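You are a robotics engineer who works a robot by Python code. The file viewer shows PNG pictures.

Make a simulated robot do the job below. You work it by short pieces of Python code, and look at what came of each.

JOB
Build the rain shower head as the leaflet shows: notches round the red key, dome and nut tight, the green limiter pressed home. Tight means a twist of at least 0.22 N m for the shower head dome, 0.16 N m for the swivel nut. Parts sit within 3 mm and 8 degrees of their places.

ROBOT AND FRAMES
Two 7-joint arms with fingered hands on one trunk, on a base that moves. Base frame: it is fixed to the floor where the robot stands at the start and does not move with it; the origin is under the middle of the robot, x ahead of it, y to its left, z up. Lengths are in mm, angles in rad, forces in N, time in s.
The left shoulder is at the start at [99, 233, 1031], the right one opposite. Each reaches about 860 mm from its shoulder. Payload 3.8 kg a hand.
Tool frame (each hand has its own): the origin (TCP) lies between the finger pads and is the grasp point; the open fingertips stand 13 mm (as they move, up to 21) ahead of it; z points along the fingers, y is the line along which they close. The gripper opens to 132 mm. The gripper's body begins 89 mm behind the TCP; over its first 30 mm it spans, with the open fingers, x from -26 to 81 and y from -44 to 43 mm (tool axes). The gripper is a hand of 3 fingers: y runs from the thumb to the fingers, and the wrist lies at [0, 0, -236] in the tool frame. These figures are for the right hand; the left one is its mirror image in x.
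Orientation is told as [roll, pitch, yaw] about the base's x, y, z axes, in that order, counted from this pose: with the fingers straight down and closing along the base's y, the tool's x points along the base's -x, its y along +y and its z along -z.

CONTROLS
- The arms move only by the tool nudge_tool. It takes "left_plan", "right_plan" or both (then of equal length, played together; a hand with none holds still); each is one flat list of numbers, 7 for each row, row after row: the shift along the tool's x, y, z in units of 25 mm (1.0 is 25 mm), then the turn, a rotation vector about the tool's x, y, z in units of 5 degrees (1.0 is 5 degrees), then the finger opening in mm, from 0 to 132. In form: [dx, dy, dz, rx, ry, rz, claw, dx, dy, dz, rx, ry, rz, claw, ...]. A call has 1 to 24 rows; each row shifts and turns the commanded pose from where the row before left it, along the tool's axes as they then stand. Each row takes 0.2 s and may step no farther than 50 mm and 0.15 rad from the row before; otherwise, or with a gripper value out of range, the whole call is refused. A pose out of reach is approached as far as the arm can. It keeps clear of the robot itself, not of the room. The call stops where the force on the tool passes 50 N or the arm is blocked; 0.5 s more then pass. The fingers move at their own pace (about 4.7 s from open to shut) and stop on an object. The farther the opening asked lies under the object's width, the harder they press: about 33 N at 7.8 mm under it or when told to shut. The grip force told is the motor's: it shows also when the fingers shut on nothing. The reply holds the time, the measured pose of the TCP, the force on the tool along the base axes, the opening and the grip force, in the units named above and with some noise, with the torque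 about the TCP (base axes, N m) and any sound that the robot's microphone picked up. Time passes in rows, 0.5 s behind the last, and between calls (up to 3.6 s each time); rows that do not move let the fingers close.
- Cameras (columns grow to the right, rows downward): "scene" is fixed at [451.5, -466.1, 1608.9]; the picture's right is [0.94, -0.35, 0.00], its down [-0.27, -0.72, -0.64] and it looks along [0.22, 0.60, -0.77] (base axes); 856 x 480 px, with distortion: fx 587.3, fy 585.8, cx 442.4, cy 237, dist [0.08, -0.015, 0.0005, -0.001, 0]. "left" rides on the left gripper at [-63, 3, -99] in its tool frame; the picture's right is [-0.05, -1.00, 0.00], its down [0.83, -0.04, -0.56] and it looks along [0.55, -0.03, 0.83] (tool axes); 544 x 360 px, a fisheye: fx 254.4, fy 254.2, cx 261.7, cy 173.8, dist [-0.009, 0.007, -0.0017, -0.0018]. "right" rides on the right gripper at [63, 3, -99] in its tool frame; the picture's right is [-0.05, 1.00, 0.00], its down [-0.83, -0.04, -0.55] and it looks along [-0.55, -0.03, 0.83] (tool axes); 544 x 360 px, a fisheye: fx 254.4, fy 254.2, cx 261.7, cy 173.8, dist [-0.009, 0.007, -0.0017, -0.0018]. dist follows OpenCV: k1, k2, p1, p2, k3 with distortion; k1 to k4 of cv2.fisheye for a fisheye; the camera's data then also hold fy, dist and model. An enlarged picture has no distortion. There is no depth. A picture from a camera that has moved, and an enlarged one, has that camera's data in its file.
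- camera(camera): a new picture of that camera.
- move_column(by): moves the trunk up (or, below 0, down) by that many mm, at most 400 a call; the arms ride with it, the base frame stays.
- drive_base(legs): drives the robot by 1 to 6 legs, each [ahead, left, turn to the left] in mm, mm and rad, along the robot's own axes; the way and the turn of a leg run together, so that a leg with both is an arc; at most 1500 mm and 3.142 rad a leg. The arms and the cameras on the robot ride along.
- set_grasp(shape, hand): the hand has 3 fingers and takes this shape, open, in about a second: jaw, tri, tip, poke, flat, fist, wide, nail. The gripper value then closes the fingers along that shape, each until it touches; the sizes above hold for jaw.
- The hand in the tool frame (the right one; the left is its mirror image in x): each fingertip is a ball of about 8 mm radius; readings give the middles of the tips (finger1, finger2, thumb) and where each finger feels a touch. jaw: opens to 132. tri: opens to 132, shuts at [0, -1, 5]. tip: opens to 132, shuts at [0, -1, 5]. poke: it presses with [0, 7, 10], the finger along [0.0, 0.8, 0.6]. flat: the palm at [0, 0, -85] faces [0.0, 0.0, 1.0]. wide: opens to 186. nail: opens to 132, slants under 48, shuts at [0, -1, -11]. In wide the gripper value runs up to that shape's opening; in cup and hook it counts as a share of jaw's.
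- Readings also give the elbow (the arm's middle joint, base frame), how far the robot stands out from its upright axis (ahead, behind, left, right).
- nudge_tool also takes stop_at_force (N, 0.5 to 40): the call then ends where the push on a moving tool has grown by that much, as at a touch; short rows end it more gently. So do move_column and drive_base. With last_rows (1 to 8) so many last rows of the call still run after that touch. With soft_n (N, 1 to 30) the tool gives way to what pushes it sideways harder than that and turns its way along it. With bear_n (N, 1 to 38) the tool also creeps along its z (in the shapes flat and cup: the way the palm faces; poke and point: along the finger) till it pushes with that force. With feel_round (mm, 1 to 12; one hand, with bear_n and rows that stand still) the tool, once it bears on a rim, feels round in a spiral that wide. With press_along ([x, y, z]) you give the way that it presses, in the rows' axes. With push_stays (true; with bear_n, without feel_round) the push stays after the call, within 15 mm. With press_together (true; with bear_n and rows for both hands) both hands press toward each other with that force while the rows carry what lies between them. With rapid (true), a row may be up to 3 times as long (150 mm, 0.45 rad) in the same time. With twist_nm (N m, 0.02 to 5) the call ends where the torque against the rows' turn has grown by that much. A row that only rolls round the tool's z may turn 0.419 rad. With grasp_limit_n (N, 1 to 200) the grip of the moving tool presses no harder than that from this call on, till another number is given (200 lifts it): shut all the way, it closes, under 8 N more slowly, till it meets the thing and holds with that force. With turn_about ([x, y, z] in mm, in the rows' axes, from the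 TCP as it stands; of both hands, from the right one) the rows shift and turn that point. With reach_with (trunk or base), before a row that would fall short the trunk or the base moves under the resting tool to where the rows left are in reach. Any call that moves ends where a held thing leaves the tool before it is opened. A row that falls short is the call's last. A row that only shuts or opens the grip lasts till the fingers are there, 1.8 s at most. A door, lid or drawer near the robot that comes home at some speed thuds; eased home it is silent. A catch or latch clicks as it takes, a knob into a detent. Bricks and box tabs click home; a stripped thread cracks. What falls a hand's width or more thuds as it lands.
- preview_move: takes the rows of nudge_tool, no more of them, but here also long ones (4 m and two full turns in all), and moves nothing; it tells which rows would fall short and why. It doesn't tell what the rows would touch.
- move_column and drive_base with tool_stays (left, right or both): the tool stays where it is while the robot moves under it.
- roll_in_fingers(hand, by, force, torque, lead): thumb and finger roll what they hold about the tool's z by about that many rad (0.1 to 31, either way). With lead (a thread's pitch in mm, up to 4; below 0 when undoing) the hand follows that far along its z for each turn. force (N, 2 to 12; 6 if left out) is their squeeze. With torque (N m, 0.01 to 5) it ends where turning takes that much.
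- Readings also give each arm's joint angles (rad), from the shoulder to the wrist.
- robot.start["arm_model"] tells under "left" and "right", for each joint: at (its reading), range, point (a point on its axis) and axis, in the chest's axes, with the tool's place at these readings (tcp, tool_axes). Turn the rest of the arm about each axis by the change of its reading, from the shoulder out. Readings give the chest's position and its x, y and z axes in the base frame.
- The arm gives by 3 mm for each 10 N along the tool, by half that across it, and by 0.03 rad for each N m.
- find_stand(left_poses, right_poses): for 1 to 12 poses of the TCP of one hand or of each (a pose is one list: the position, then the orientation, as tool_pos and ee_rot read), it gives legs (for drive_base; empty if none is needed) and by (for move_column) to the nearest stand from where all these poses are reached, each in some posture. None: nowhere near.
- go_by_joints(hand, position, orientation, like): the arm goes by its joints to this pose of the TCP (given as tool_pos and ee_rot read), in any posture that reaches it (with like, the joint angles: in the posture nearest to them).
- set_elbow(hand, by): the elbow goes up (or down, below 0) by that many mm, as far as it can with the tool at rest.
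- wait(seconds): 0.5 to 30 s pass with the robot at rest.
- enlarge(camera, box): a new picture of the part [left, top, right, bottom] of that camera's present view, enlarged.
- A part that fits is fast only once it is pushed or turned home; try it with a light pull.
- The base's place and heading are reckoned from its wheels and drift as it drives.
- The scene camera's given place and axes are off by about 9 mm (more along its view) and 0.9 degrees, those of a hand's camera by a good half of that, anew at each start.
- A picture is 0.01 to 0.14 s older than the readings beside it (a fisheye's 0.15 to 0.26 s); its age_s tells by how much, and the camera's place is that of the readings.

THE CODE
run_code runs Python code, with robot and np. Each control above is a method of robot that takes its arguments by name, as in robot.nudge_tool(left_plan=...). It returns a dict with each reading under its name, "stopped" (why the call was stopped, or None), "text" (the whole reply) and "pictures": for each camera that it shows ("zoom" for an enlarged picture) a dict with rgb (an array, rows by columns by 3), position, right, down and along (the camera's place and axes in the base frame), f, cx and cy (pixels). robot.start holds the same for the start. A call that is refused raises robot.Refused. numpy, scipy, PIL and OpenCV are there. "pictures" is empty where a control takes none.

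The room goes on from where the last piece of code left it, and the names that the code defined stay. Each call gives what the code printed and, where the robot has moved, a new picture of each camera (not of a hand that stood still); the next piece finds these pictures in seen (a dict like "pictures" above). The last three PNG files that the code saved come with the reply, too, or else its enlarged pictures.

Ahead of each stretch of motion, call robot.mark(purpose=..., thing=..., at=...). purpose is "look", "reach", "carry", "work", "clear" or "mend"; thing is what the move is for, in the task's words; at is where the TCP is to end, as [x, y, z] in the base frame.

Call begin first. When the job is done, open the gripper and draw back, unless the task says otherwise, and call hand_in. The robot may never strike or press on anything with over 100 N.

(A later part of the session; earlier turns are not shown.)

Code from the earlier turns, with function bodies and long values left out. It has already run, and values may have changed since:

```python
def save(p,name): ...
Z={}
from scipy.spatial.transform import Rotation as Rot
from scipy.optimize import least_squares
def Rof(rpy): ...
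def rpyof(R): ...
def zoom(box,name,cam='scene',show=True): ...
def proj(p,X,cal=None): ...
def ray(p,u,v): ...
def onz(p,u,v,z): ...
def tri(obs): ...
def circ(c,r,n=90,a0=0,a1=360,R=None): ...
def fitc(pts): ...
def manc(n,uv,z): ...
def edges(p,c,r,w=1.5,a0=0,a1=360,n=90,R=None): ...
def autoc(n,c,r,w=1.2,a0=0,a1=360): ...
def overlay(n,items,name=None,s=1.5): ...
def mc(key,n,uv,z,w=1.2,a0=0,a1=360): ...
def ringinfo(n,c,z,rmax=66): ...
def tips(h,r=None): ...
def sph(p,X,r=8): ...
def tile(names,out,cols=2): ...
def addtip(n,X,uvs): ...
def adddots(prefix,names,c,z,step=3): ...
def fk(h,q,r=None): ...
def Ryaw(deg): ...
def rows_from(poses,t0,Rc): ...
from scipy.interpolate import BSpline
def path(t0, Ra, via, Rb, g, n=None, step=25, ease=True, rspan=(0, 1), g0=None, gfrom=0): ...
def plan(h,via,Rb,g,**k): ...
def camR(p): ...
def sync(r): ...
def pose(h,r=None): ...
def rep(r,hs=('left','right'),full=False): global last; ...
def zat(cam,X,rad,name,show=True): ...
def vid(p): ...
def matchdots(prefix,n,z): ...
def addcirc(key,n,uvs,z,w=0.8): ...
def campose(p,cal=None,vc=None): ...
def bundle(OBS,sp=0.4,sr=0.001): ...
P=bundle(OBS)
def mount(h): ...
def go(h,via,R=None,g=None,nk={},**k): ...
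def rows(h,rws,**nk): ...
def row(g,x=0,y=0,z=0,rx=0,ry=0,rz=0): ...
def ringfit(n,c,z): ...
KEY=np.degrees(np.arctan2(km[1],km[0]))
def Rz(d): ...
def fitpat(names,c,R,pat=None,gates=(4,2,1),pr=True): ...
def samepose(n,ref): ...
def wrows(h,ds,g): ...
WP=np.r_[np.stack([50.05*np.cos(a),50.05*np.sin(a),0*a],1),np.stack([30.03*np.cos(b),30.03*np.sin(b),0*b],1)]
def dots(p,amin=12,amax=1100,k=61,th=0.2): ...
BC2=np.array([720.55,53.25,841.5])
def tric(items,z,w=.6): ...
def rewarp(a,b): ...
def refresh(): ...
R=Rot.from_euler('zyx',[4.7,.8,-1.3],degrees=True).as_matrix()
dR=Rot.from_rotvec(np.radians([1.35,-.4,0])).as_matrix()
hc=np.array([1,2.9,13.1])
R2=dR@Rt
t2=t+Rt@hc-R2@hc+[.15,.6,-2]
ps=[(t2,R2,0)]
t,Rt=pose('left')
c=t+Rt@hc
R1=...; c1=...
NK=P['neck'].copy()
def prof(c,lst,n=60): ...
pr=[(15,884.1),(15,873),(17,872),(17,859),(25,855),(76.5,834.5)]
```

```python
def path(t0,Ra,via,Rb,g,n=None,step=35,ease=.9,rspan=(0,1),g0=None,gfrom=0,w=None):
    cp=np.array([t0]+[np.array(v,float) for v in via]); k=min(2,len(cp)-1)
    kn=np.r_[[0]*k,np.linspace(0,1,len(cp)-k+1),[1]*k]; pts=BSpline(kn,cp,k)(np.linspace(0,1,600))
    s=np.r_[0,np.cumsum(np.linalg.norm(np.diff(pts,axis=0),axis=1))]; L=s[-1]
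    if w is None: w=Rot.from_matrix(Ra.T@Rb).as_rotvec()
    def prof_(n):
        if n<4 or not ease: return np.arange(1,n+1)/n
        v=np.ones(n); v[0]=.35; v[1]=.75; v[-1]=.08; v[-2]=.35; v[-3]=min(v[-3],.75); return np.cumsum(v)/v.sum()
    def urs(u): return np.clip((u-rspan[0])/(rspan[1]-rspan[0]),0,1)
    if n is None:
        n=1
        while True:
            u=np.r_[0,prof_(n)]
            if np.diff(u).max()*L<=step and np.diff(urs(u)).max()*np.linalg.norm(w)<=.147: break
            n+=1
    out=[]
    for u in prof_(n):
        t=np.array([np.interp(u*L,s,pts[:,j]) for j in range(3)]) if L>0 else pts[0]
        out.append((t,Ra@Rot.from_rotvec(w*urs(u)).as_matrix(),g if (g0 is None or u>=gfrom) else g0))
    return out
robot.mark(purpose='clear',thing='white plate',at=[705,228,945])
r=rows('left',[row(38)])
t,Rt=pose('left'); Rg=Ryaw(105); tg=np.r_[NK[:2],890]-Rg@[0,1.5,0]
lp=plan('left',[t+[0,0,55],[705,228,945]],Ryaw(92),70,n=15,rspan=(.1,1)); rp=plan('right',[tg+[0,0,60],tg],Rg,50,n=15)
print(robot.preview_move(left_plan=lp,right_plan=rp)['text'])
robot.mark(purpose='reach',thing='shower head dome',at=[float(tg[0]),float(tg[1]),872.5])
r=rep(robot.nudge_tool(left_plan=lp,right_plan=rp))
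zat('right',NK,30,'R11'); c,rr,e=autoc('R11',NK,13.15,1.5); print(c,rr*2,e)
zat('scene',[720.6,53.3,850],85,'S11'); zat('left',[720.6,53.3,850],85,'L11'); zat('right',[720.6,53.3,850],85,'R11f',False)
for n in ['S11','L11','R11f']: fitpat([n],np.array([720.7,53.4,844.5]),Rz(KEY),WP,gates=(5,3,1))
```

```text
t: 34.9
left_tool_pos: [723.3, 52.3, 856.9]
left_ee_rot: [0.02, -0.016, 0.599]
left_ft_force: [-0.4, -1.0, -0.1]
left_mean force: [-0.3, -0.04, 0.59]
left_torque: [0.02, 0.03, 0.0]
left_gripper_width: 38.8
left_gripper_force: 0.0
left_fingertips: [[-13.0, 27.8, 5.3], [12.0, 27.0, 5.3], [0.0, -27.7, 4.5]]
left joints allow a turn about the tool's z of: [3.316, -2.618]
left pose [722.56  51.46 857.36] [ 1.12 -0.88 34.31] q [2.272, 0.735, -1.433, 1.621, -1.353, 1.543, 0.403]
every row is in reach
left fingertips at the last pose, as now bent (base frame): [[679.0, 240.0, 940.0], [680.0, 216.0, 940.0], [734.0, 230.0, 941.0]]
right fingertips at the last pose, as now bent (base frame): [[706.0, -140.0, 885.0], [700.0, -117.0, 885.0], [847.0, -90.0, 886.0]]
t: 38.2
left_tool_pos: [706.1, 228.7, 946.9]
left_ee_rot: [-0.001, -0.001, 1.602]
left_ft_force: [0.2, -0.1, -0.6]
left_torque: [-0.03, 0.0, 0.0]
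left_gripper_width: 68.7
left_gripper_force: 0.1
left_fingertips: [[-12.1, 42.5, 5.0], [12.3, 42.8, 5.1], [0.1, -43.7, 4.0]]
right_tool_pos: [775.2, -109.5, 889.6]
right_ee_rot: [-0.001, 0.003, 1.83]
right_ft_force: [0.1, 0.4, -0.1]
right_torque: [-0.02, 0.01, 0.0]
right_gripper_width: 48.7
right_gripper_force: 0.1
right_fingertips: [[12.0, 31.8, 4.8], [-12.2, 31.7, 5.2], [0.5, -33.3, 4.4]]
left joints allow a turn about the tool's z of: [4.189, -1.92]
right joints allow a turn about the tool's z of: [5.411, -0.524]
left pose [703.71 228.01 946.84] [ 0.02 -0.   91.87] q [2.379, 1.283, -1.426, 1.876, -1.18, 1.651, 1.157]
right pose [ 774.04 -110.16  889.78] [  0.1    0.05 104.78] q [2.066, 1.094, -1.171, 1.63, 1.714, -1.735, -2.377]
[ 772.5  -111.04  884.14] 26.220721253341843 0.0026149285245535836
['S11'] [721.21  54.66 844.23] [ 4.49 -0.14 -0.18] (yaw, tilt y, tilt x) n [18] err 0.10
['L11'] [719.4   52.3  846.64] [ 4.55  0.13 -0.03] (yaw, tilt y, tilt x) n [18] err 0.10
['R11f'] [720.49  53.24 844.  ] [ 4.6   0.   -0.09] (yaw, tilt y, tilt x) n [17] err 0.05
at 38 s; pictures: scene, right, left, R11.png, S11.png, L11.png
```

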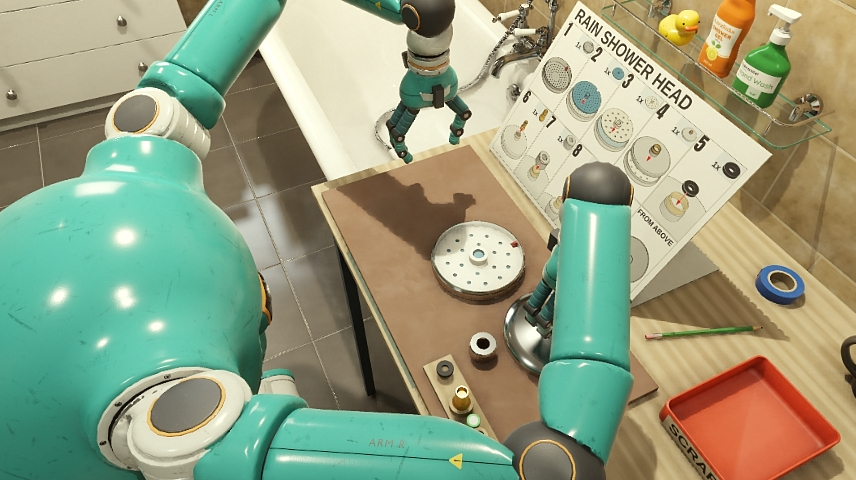

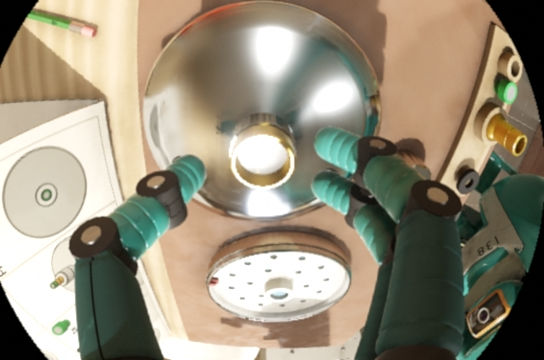

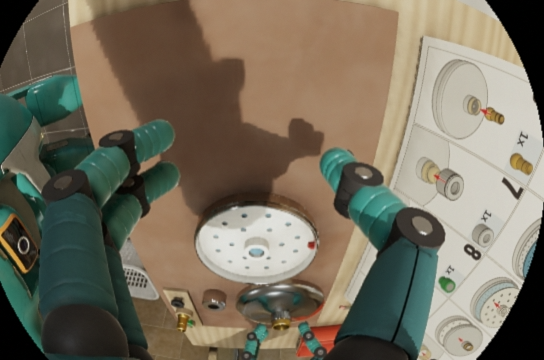

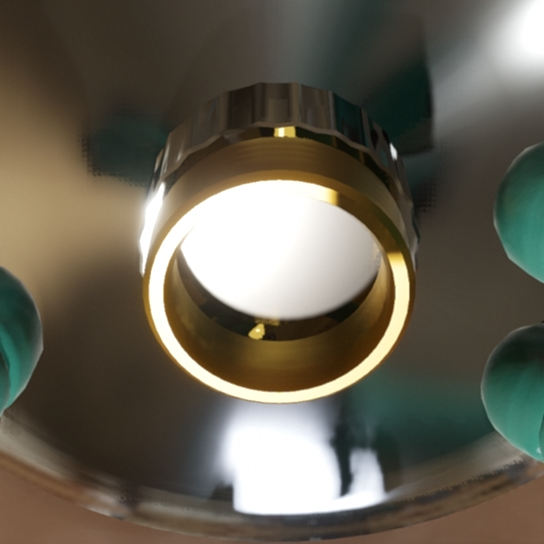

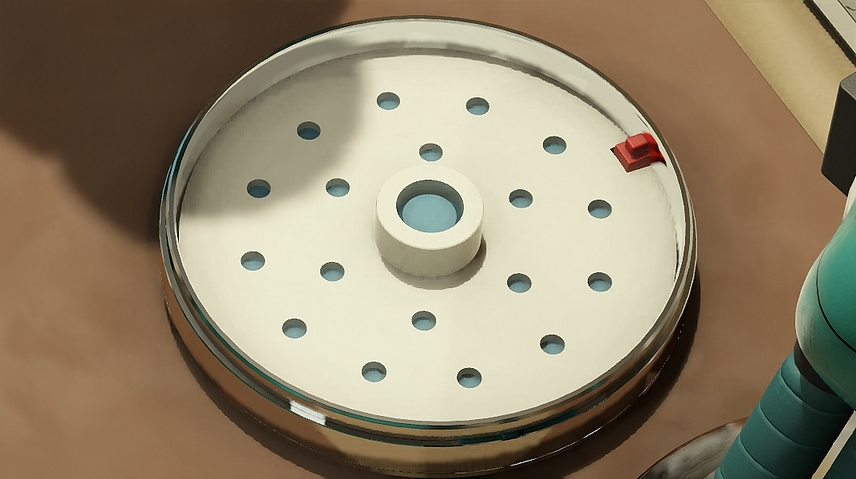

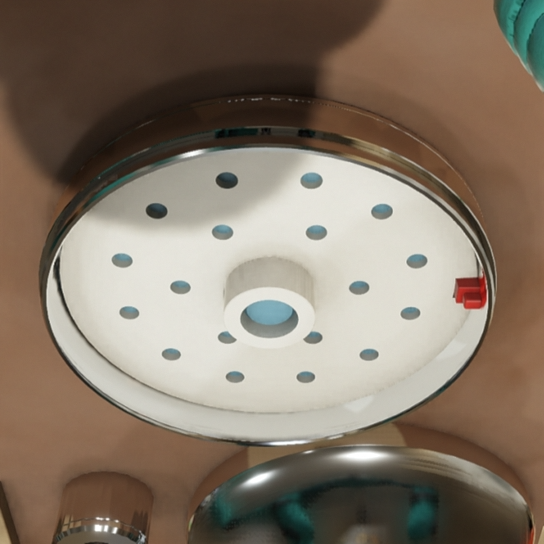

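```python
t,Rt=pose('right'); hc=Rt.T@(c-t); print('neck in hand',hc)
d=hc-np.array([0,1.0,-11.5])
r=rows('right',[row(50,d[0]*.7,d[1]*.7,d[2]*.4),row(46,d[0]*.3,d[1]*.3,d[2]*.4),row(40,0,0,d[2]*.2),row(0),row(0)],grasp_limit_n=25)
def fit3(n,c,r,R=None,w=.5,a0=0,a1=360,tilt=True,pr=True):
    # pose of a circle of known radius from one or more pictures
    ns=[n] if isinstance(n,str) else n; c=np.array(c,float); R=np.eye(3) if R is None else R
    for it in range(3):
        E=[]
        for k in ns:
            e=edges(Z[k],c,r,w,a0,a1,120,R); o,Rc=campose(Z[k]); D=np.c_[(e-[Z[k]['cx'],Z[k]['cy']])/Z[k]['f'],np.ones(len(e))]@Rc.T; E.append((o,D))
        def f(x):
            nn=Rot.from_rotvec([x[3],x[4],0]).as_matrix()@R[:,2]; cc=c+x[:3]; out=[]
            for o,D in E:
                X=o+D*((cc-o)@nn/(D@nn))[:,None]; out.append(np.linalg.norm(X-cc,axis=1)-r)
            return np.r_[np.concatenate(out),x[3:]*(0.01 if tilt else 1e3)]
        s=least_squares(f,np.zeros(5),loss='cauchy',f_scale=.05); c=c+s.x[:3]; R=Rot.from_rotvec([s.x[3],s.x[4],0]).as_matrix()@R
    if pr: print(ns,c,'normal',np.degrees(R[:2,2]),'err %.3f'%np.median(abs(s.fun)),len(s.fun))
    return c,R
zat('right',NK,30,'R12'); c,rr,e=autoc('R12',NK,13.15,1.5); print(c,rr*2,e); c,R=fit3('R12',c,13.11)
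t,Rt=pose('right'); print('neck in hand',Rt.T@(c-t))
zat('left',[720.6,53.3,850],85,'L12'); fitpat(['L12'],np.array([720.7,53.4,844.5]),Rz(KEY),WP,gates=(5,3,1))
print(autoc('S11',np.array([720.8,53.6,857.6]),9.35,1.))
```

```text
neck in hand [0.46 1.71 5.64]
t: 40.2
right_tool_pos: [774.6, -110.7, 872.2]
right_ee_rot: [-0.001, 0.003, 1.83]
right_ft_force: [-0.2, -0.4, -0.7]
right_mean force: [-0.02, -0.23, -0.01]
right_torque: [0.01, -0.01, -0.03]
right_gripper_width: 28.3
right_gripper_force: 24.3
right_fingertips: [[11.6, 18.9, 5.2], [-12.0, 19.8, 4.7], [0.3, -22.4, 3.7]]
right_touch: [[9.4, 13.9, 5.0], [-8.8, 14.0, 4.8], [-0.3, -17.2, 3.3]]
right joints allow a turn about the tool's z of: [5.411, -0.524]
right pose [ 773.33 -111.08  872.28] [ -0.02   0.15 104.81] q [2.032, 1.098, -1.176, 1.653, 1.693, -1.707, -2.37]
[ 773.29 -110.83  884.14] 26.395731530654096 0.009660746761768202
['R12'] [ 773.36 -111.31  884.76] normal [-0.22 -0.04] err 0.022 116
neck in hand [  0.25   0.03 -12.48]
['L12'] [719.55  51.96 846.37] [ 4.54  0.09 -0.  ] (yaw, tilt y, tilt x) n [18] err 0.10
(array([721.01,  54.  , 857.6 ]), np.float64(9.42574991951893), np.float64(0.007195536796802848))
at 40 s; pictures: scene, right, R12.png, L12.png
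```

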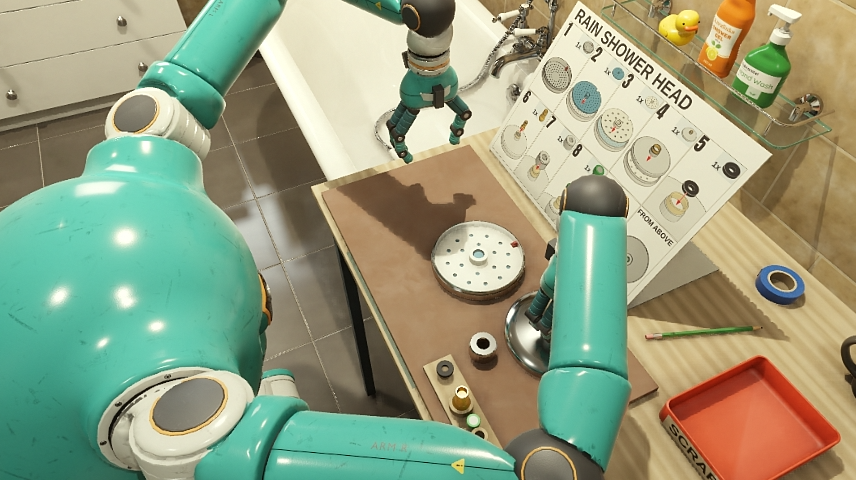

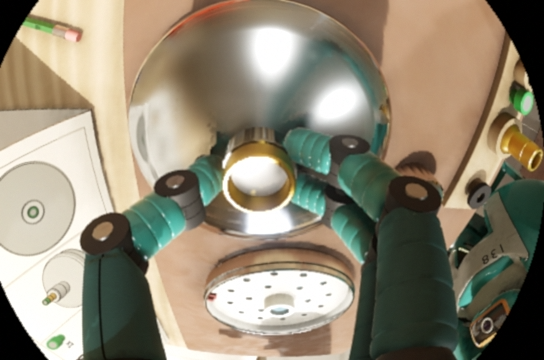

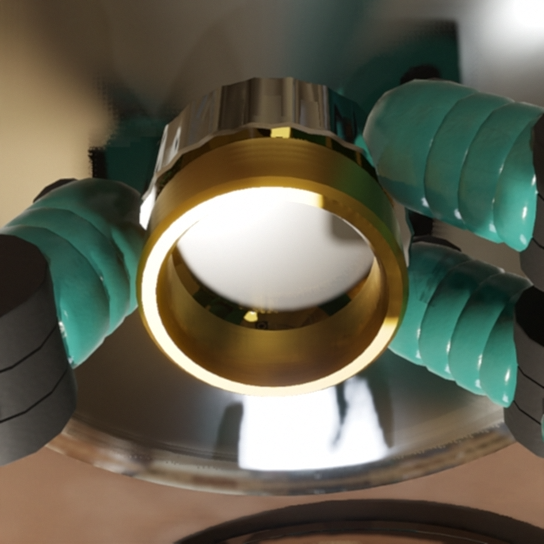

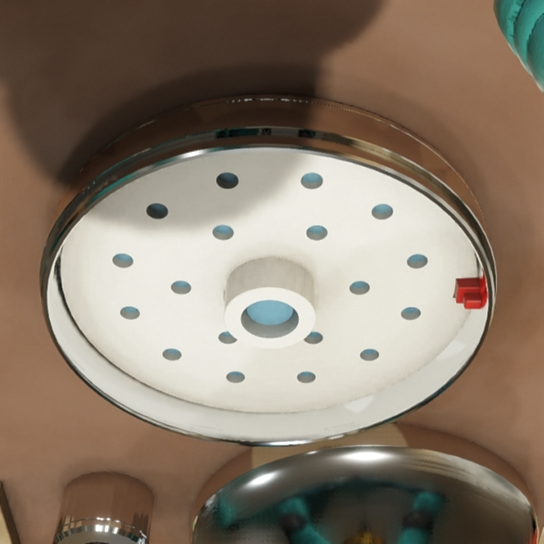

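```python
LOFF=np.array([1.35,1.75,-1.9])
_zat=zat
def zat(cam,X,rad,name,show=True):
    p=_zat(cam,X,rad,name,show)
    if cam=='left': p['position']=np.array(p['position'])+LOFF; p.pop('_R',None)
    return p
for n in ['e','S7f','S11']: print(n,autoc(n,np.array([720.3,53.2,856.5]),71.3,.7))
AX=np.array([720.5,53.4])
t,Rt=pose('right'); hc=Rt.T@(c-t); Rg=Ryaw(150); tg=np.r_[AX,912]-Rg@hc
ps=path(t,Rt,[t+[0,0,50],tg+[14,-45,22],tg],Rg,0,step=26,rspan=(.15,.95))
for p_,_,_ in ps: print(p_,'gap',round(np.linalg.norm(p_[:2]-AX)-153,1),'bottom',round(p_[2]-37.8,1))
pl=rows_from(ps,t,Rt); print(robot.preview_move(right_plan=pl)['text'])
```

```text
e (array([720.23,  53.1 , 856.5 ]), np.float64(71.15424274628064), np.float64(0.03851589946794576))
S7f (array([720.23,  53.1 , 856.5 ]), np.float64(71.14720682514219), np.float64(0.03985463082614871))
S11 (array([720.58,  53.52, 856.5 ]), np.float64(71.17205944923359), np.float64(0.03275295977252313))
[ 773.17 -110.59  880.92] gap 19.2 bottom 843.1
[ 771.45 -105.3   898.5 ] gap 13.7 bottom 860.7
[765.85 -88.15 914.88] gap -4.4 bottom 877.1
[758.47 -65.52 921.18] gap -28.2 bottom 883.4
[750.8  -42.01 921.71] gap -52.9 bottom 883.9
[743.19 -18.54 919.94] gap -77.6 bottom 882.1
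[735.71   4.74 916.14] gap -102.0 bottom 878.3
[728.45  27.58 910.02] gap -126.0 bottom 872.2
[723.2   44.24 903.77] gap -143.5 bottom 866.0
[720.83  51.84 900.35] gap -151.4 bottom 862.5
[720.3   53.56 899.52] gap -152.7 bottom 861.7
every row is in reach
right fingertips at the last pose, as now bent (base frame): [[721.0, 32.0, 896.0], [700.0, 44.0, 896.0], [731.0, 75.0, 898.0]]
at 40 s; pictures: scene
```

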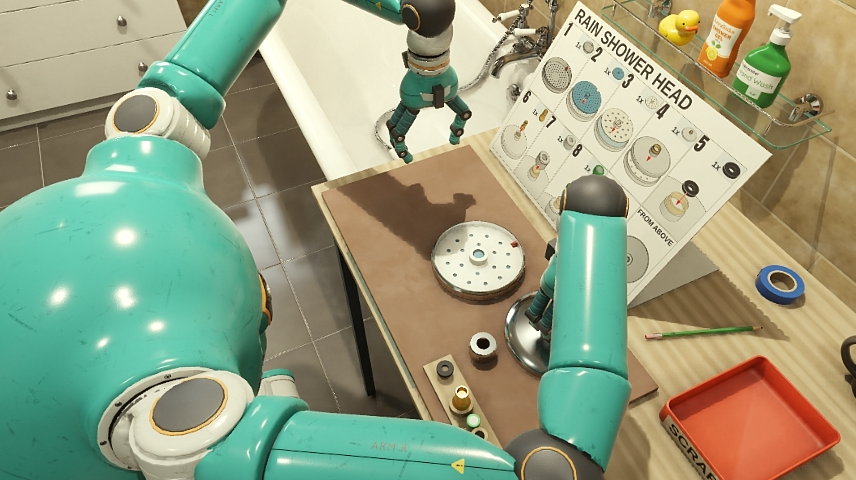

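```python
AX=np.array([720.58,53.52]); tg=np.r_[AX,914]-Rg@hc
robot.mark(purpose='carry',thing='shower head dome',at=[float(tg[0]),float(tg[1]),892])
r=go('right',[t+[0,0,50],tg+[14,-45,20],tg],Rg,0,step=26,rspan=(.15,.95))
t,Rt=pose('right'); c=t+Rt@hc
zat('right',c,30,'R13',False); c,rr,e=autoc('R13',c,13.11,1.2); c,R=fit3('R13',c,13.11); print('in hand',Rt.T@(c-t))
zat('left',c,30,'L13n',False); zat('left',np.r_[AX,868],90,'L13',False); zat('scene',np.r_[AX,868],90,'S13',False)
ov=[circ(c,13.1,R=R),circ(c-R[:,2]*49.6,76.5,150,R=R)]+prof(AX,[(73.2,856.5),(75.8,834.5)],150)
for n in ['L13n','L13']: overlay(n,ov)
tile(['ov_L13n','ov_L13'],'t1'); overlay('S13',ov,s=1)
```

```text
t: 42.7
right_tool_pos: [720.4, 56.2, 902.2]
right_ee_rot: [0.0, 0.002, 2.623]
right_ft_force: [0.7, -0.3, -1.2]
right_torque: [0.02, 0.04, 0.01]
right_gripper_width: 28.0
right_gripper_force: 24.8
right_fingertips: [[11.6, 18.9, 5.2], [-12.0, 19.8, 4.7], [0.3, -22.4, 3.7]]
right_touch: [[9.5, 14.7, 5.4], [-8.8, 14.1, 4.2], [0.8, -17.6, 2.8]]
right joints allow a turn about the tool's z of: [5.934, -0.175]
right pose [719.88  53.19 900.92] [  0.1    0.06 150.24] q [2.178, 0.723, -1.162, 1.609, 1.719, -1.754, -2.801]
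['R13'] [720.14  53.07 913.47] normal [ 0.08 -0.1 ] err 0.001 118
in hand [  0.29   0.   -12.55]
at 43 s; pictures: scene, right, t1.png, ov_S13.png
```

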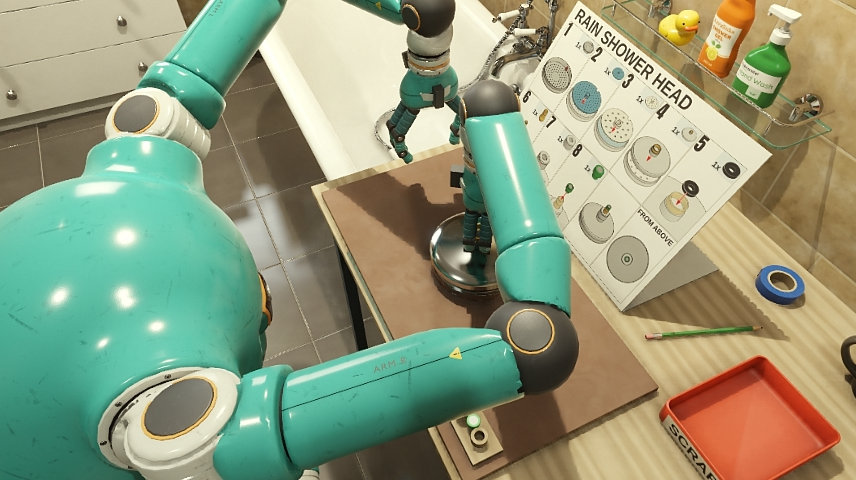

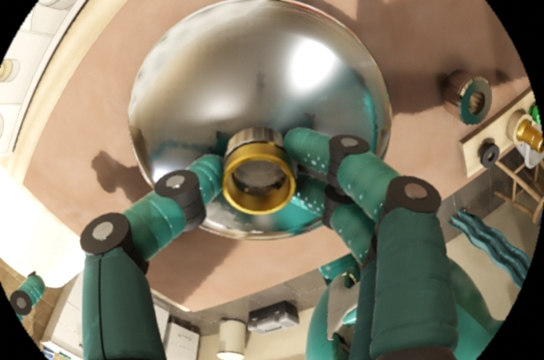

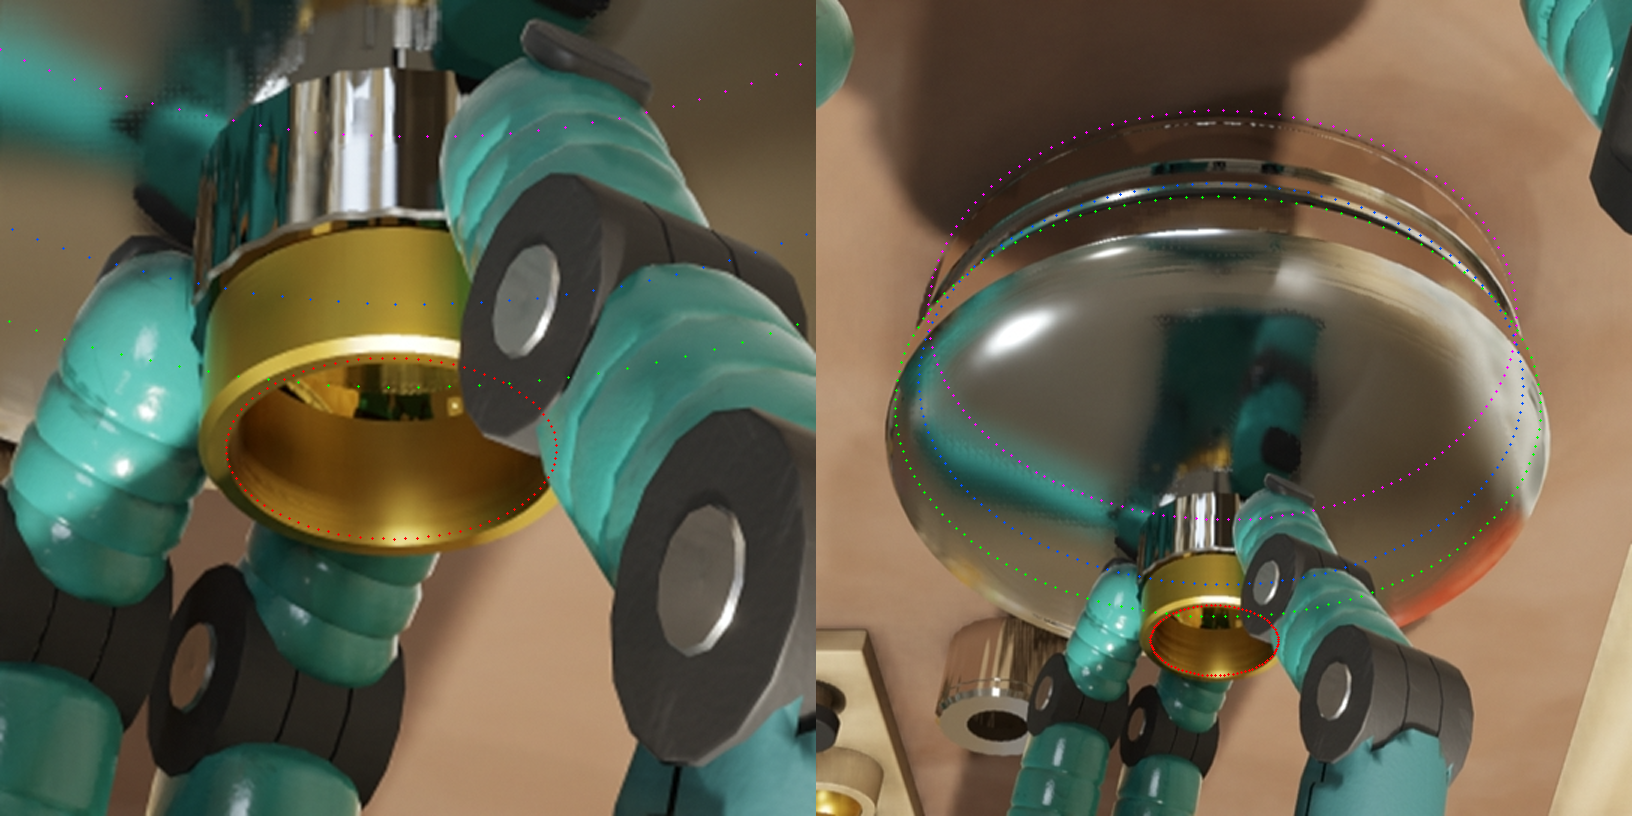

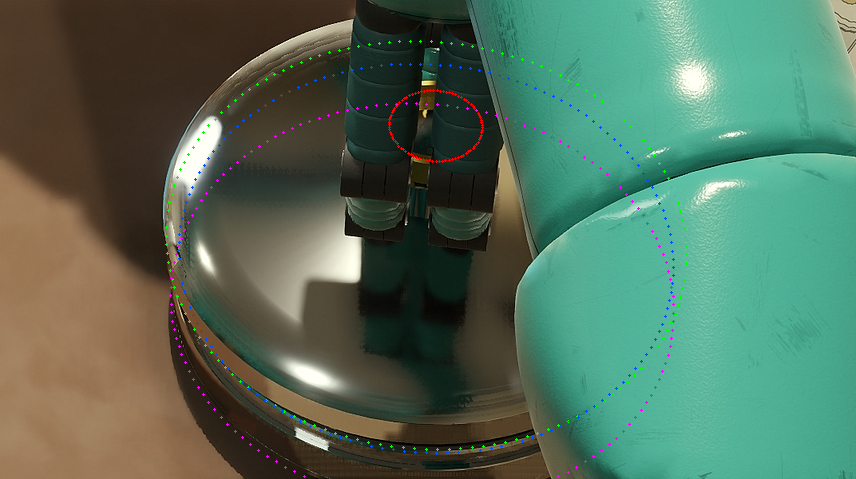

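```python
cL,_=fit3('L13n',c,13.11,w=.8,a0=30,a1=330,tilt=False)
print(autoc('L13n',c,13.11,.8,80,330))
zat('scene',[690,-12,860],35,'S13e',False); zat('left',[720,128,858],35,'L13e',False)
ov=[circ(cL-[0,0,49.6],76.5,300)]+prof(AX,[(73.2,856.5),(75.8,834.5)],300)
overlay('S13e',ov,s=1); overlay('L13e',ov,s=1)
overlay('f',[circ(NK-[0,0,49.6],76.5,200)],s=1)
tile(['ov_S13e','ov_L13e','ov_f'],'t1')
```

```text
['L13n'] [720.2   54.63 914.83] normal [0. 0.] err 0.040 120
(array([720.35,  52.21, 913.47]), np.float64(13.248625895572207), np.float64(0.03282488907995784))
at 43 s; pictures: t1.png
```

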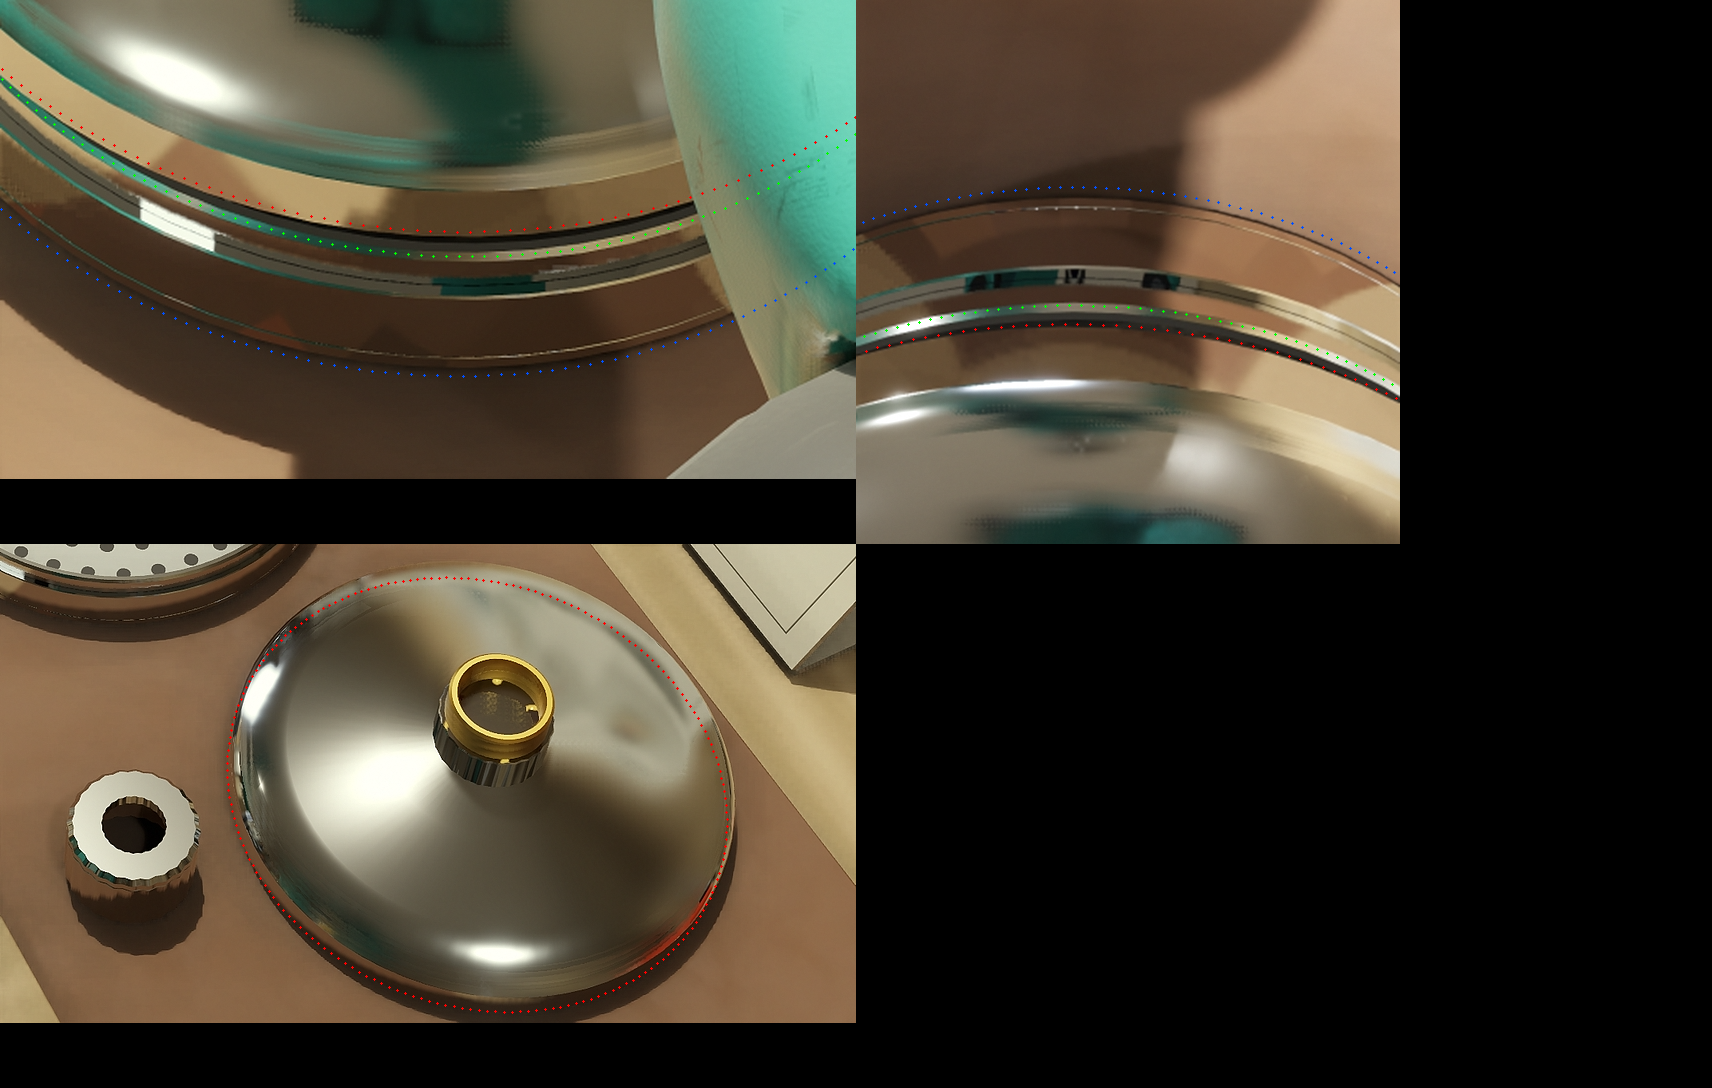

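```python
r=rows('right',wrows('right',[[.5,-.8,-2],[0,0,-2.5],[0,0,-2]]+[[0,0,-1.3]]*9,0),stop_at_force=3)
def neck(tag,a0=0,a1=360,show=True):
    t,Rt=pose('right'); c=t+Rt@hc
    zat('right',c,30,'R'+tag,False); c,rr,e=autoc('R'+tag,c,13.11,1.2); c,R=fit3('R'+tag,c,13.11); print('in hand',Rt.T@(c-t))
    zat('left',np.r_[AX,868],90,'L'+tag,False); zat('scene',np.r_[AX,868],90,'S'+tag,False)
    ov=[circ(c,13.1,R=R),circ(c-R[:,2]*49.6,76.5,60,R=R)]+prof(AX,[(74.5,834.5)],60)
    if show: overlay('L'+tag,ov); overlay('S'+tag,ov,s=1)
    return c,R
c,R=neck('14')
```

```text
t: 44.9
right_tool_pos: [721.7, 53.4, 893.0]
right_ee_rot: [-0.001, 0.002, 2.622]
right_ft_force: [0.0, 0.1, -1.3]
right_torque: [-0.02, 0.0, 0.06]
right_gripper_width: 28.0
right_gripper_force: 24.7
right_fingertips: [[11.6, 18.9, 5.2], [-12.0, 19.8, 4.7], [0.3, -22.4, 3.7]]
right_touch: [[9.3, 14.2, 4.9], [-9.7, 14.4, 5.0], [-0.3, -16.9, 2.7]]
right joints allow a turn about the tool's z of: [5.934, -0.175]
stopped in row 9 (right hand): the force on the tool changed by as much as was asked; the commanded pose now lies on the row's line, as far along as the tool got
right pose [721.18  50.93 891.  ] [  0.06   0.04 150.15] q [2.159, 0.724, -1.168, 1.62, 1.705, -1.744, -2.801]
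['R14'] [721.38  50.76 903.57] normal [-0.03  0.06] err 0.002 118
in hand [  0.27   0.06 -12.57]
at 45 s; pictures: scene, right, ov_L14.png, ov_S14.png
```

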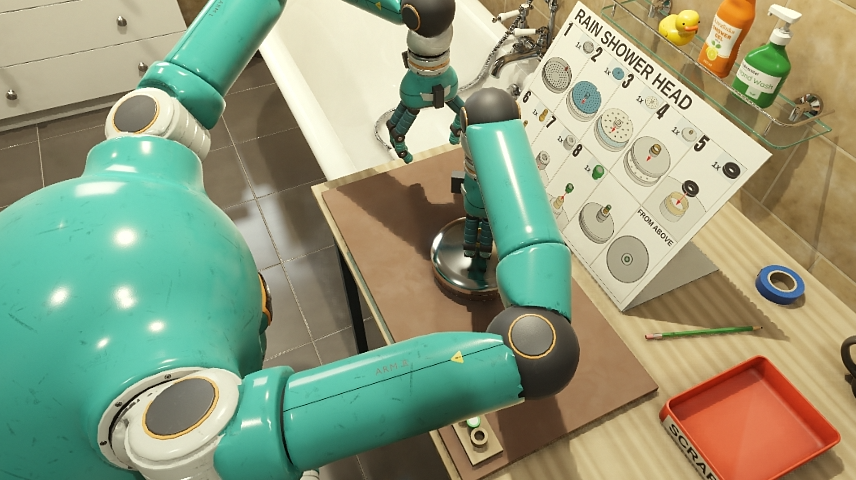

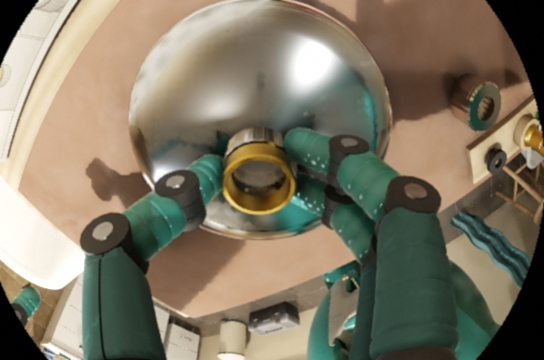

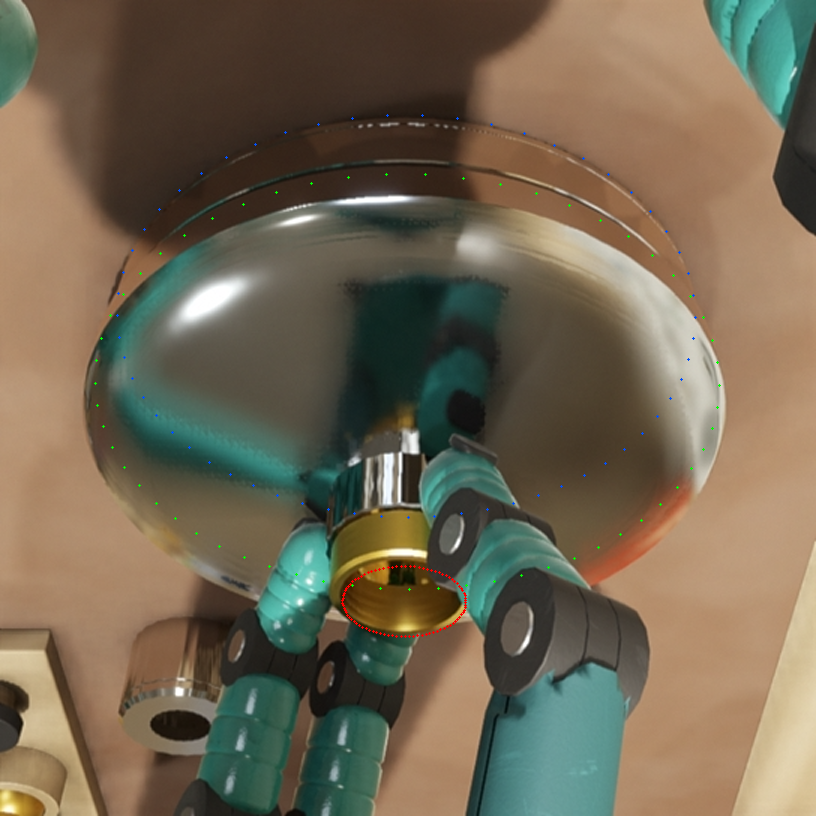

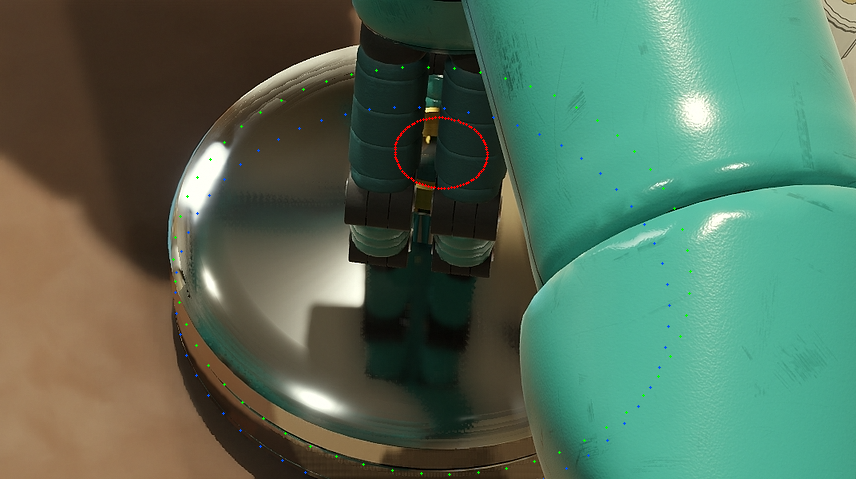

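```python
def lneck(tag,z):
    c=np.r_[AX,z]; zat('left',c,30,tag,False); return fit3(tag,c,13.11,w=.8,tilt=False)[0]
lneck('L14n',904)
robot.mark(purpose='work',thing='shower head dome',at=[720.6,53.5,888])
r=rows('right',[row(0,rz=5),row(0,rz=10)]+[row(0,rz=14.5)]*21+[row(0,rz=6)],bear_n=5,twist_nm=0.15)
c,R=neck('15'); lneck('L15n',c[2]+.5)
```

```text
['L14n'] [720.64  54.31 904.52] normal [0. 0.] err 0.045 112
t: 50.1
right_tool_pos: [721.3, 53.2, 889.9]
right_ee_rot: [0.001, 0.0, -3.063]
right_ft_force: [-0.2, -2.4, 2.8]
right_torque: [-0.01, 0.0, 0.04]
right_gripper_width: 28.4
right_gripper_force: 24.7
right_fingertips: [[12.6, 18.3, 4.0], [-12.0, 19.8, 4.7], [0.3, -22.4, 3.7]]
right_touch: [[9.1, 14.1, 5.0], [-9.2, 14.1, 5.3], [0.6, -16.8, 3.6]]
right joints allow a turn about the tool's z of: [0.175, -5.76]
right pose [720.17  52.09 889.5 ] [   0.14   -0.13 -175.5 ] q [2.218, 0.745, -1.264, 1.621, 1.759, -1.67, 2.873]
['R15'] [720.36  51.97 902.17] normal [0.05 0.06] err 0.001 122
in hand [  0.15   0.16 -12.67]
['L15n'] [720.5  50.9 901.1] normal [-0. -0.] err 0.384 95
at 50 s; pictures: scene, right, ov_L15.png, ov_S15.png
```

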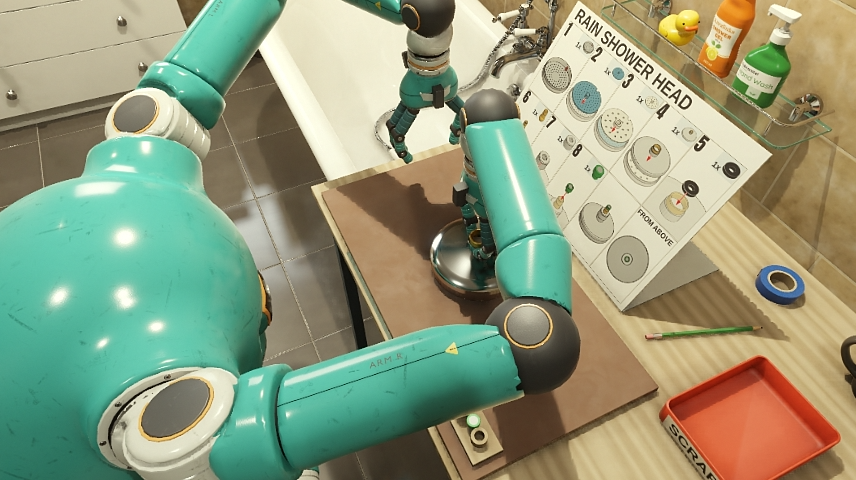

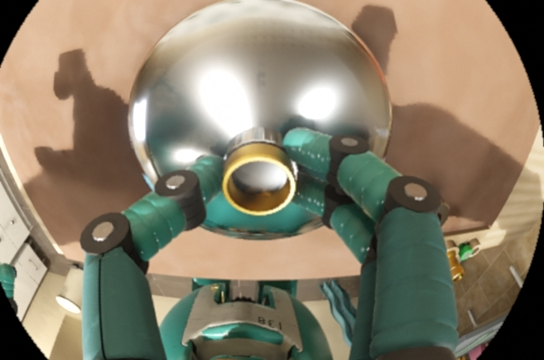

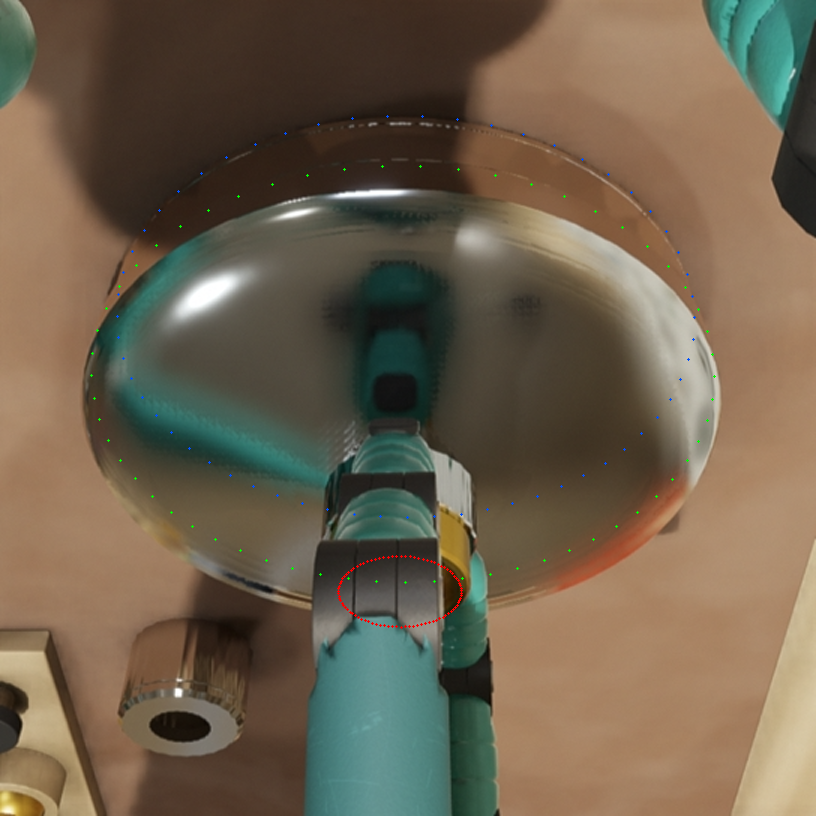

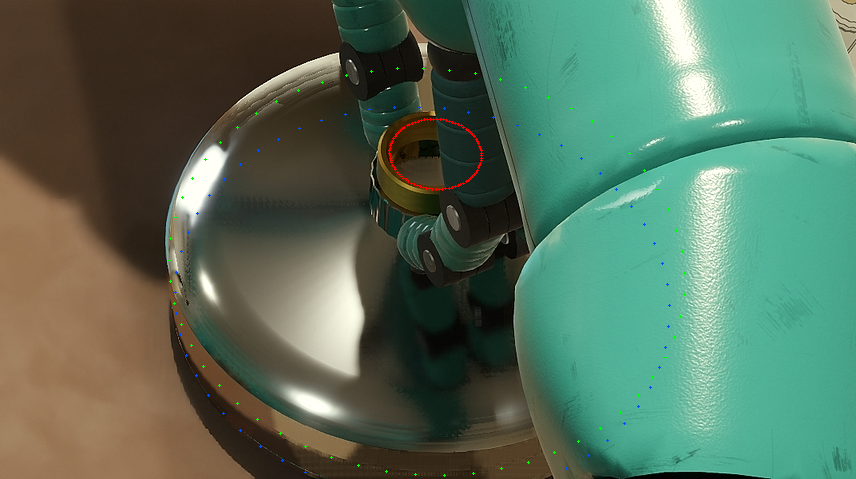

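```python
r=rows('right',[row(44),row(44,rz=-12)]+[row(44,rz=-23)]*13+[row(40,rz=-10),row(0),row(0)])
c,R=neck('16',show=False); lneck('L16n',902.3)
r=rows('right',[row(0,rz=5)]+[row(0,rz=10)]*23,bear_n=6,twist_nm=0.14)
c,R=neck('17'); lneck('L17n',c[2]+.5)
```

```text
t: 58.1
right_tool_pos: [718.9, 52.6, 890.5]
right_ee_rot: [0.008, -0.001, 2.539]
right_ft_force: [-1.1, -3.1, 3.8]
right_mean force: [-1.84, -2.57, 3.62]
right_torque: [-0.26, 0.07, -0.02]
right_gripper_width: 26.5
right_gripper_force: 24.7
right_fingertips: [[12.2, 17.8, 4.2], [-11.9, 17.0, 4.6], [0.2, -23.9, 4.3]]
right_touch: [[7.8, 15.8, 10.2], [-9.2, 11.0, 4.8], [0.1, -18.8, 3.5]]
right joints allow a turn about the tool's z of: [5.76, -0.175]
right pose [719.25  52.2  890.05] [  0.63  -0.18 145.51] q [2.119, 0.703, -1.11, 1.614, 1.67, -1.792, -2.714]
['R16'] [720.53  52.86 902.65] normal [0.14 0.07] err 0.003 115
in hand [  0.64  -1.13 -12.62]
['L16n'] [720.21  55.1  902.82] normal [0. 0.] err 0.043 116
t: 63.0
right_tool_pos: [722.3, 53.9, 888.1]
right_ee_rot: [0.012, 0.01, -0.955]
right_ft_force: [0.0, 0.0, 0.2]
right_torque: [0.06, -0.06, -0.09]
right_gripper_width: 25.8
right_gripper_force: 24.8
right_fingertips: [[11.7, 17.1, 5.4], [-13.0, 16.4, 5.2], [0.2, -23.9, 4.3]]
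right_touch: [[7.7, 14.6, 7.9], [-9.1, 12.5, 4.8], [-0.9, -19.3, 4.2]]
right joints allow a turn about the tool's z of: [2.269, -3.665]
stopped in row 22 (right hand): the torque grew by the amount asked; the commanded pose is now the measured one
right pose [722.71  52.38 887.63] [  0.77   0.49 -54.67] q [2.11, 0.714, -1.103, 1.628, 1.662, -1.772, 0.782]
['R17'] [721.38  52.   900.09] normal [0.07 0.1 ] err 0.025 119
in hand [  0.56  -1.14 -12.47]
['L17n'] [719.84  63.79 906.94] normal [-0.  0.] err 0.217 98
at 63 s; pictures: scene, right, ov_L17.png, ov_S17.png
```

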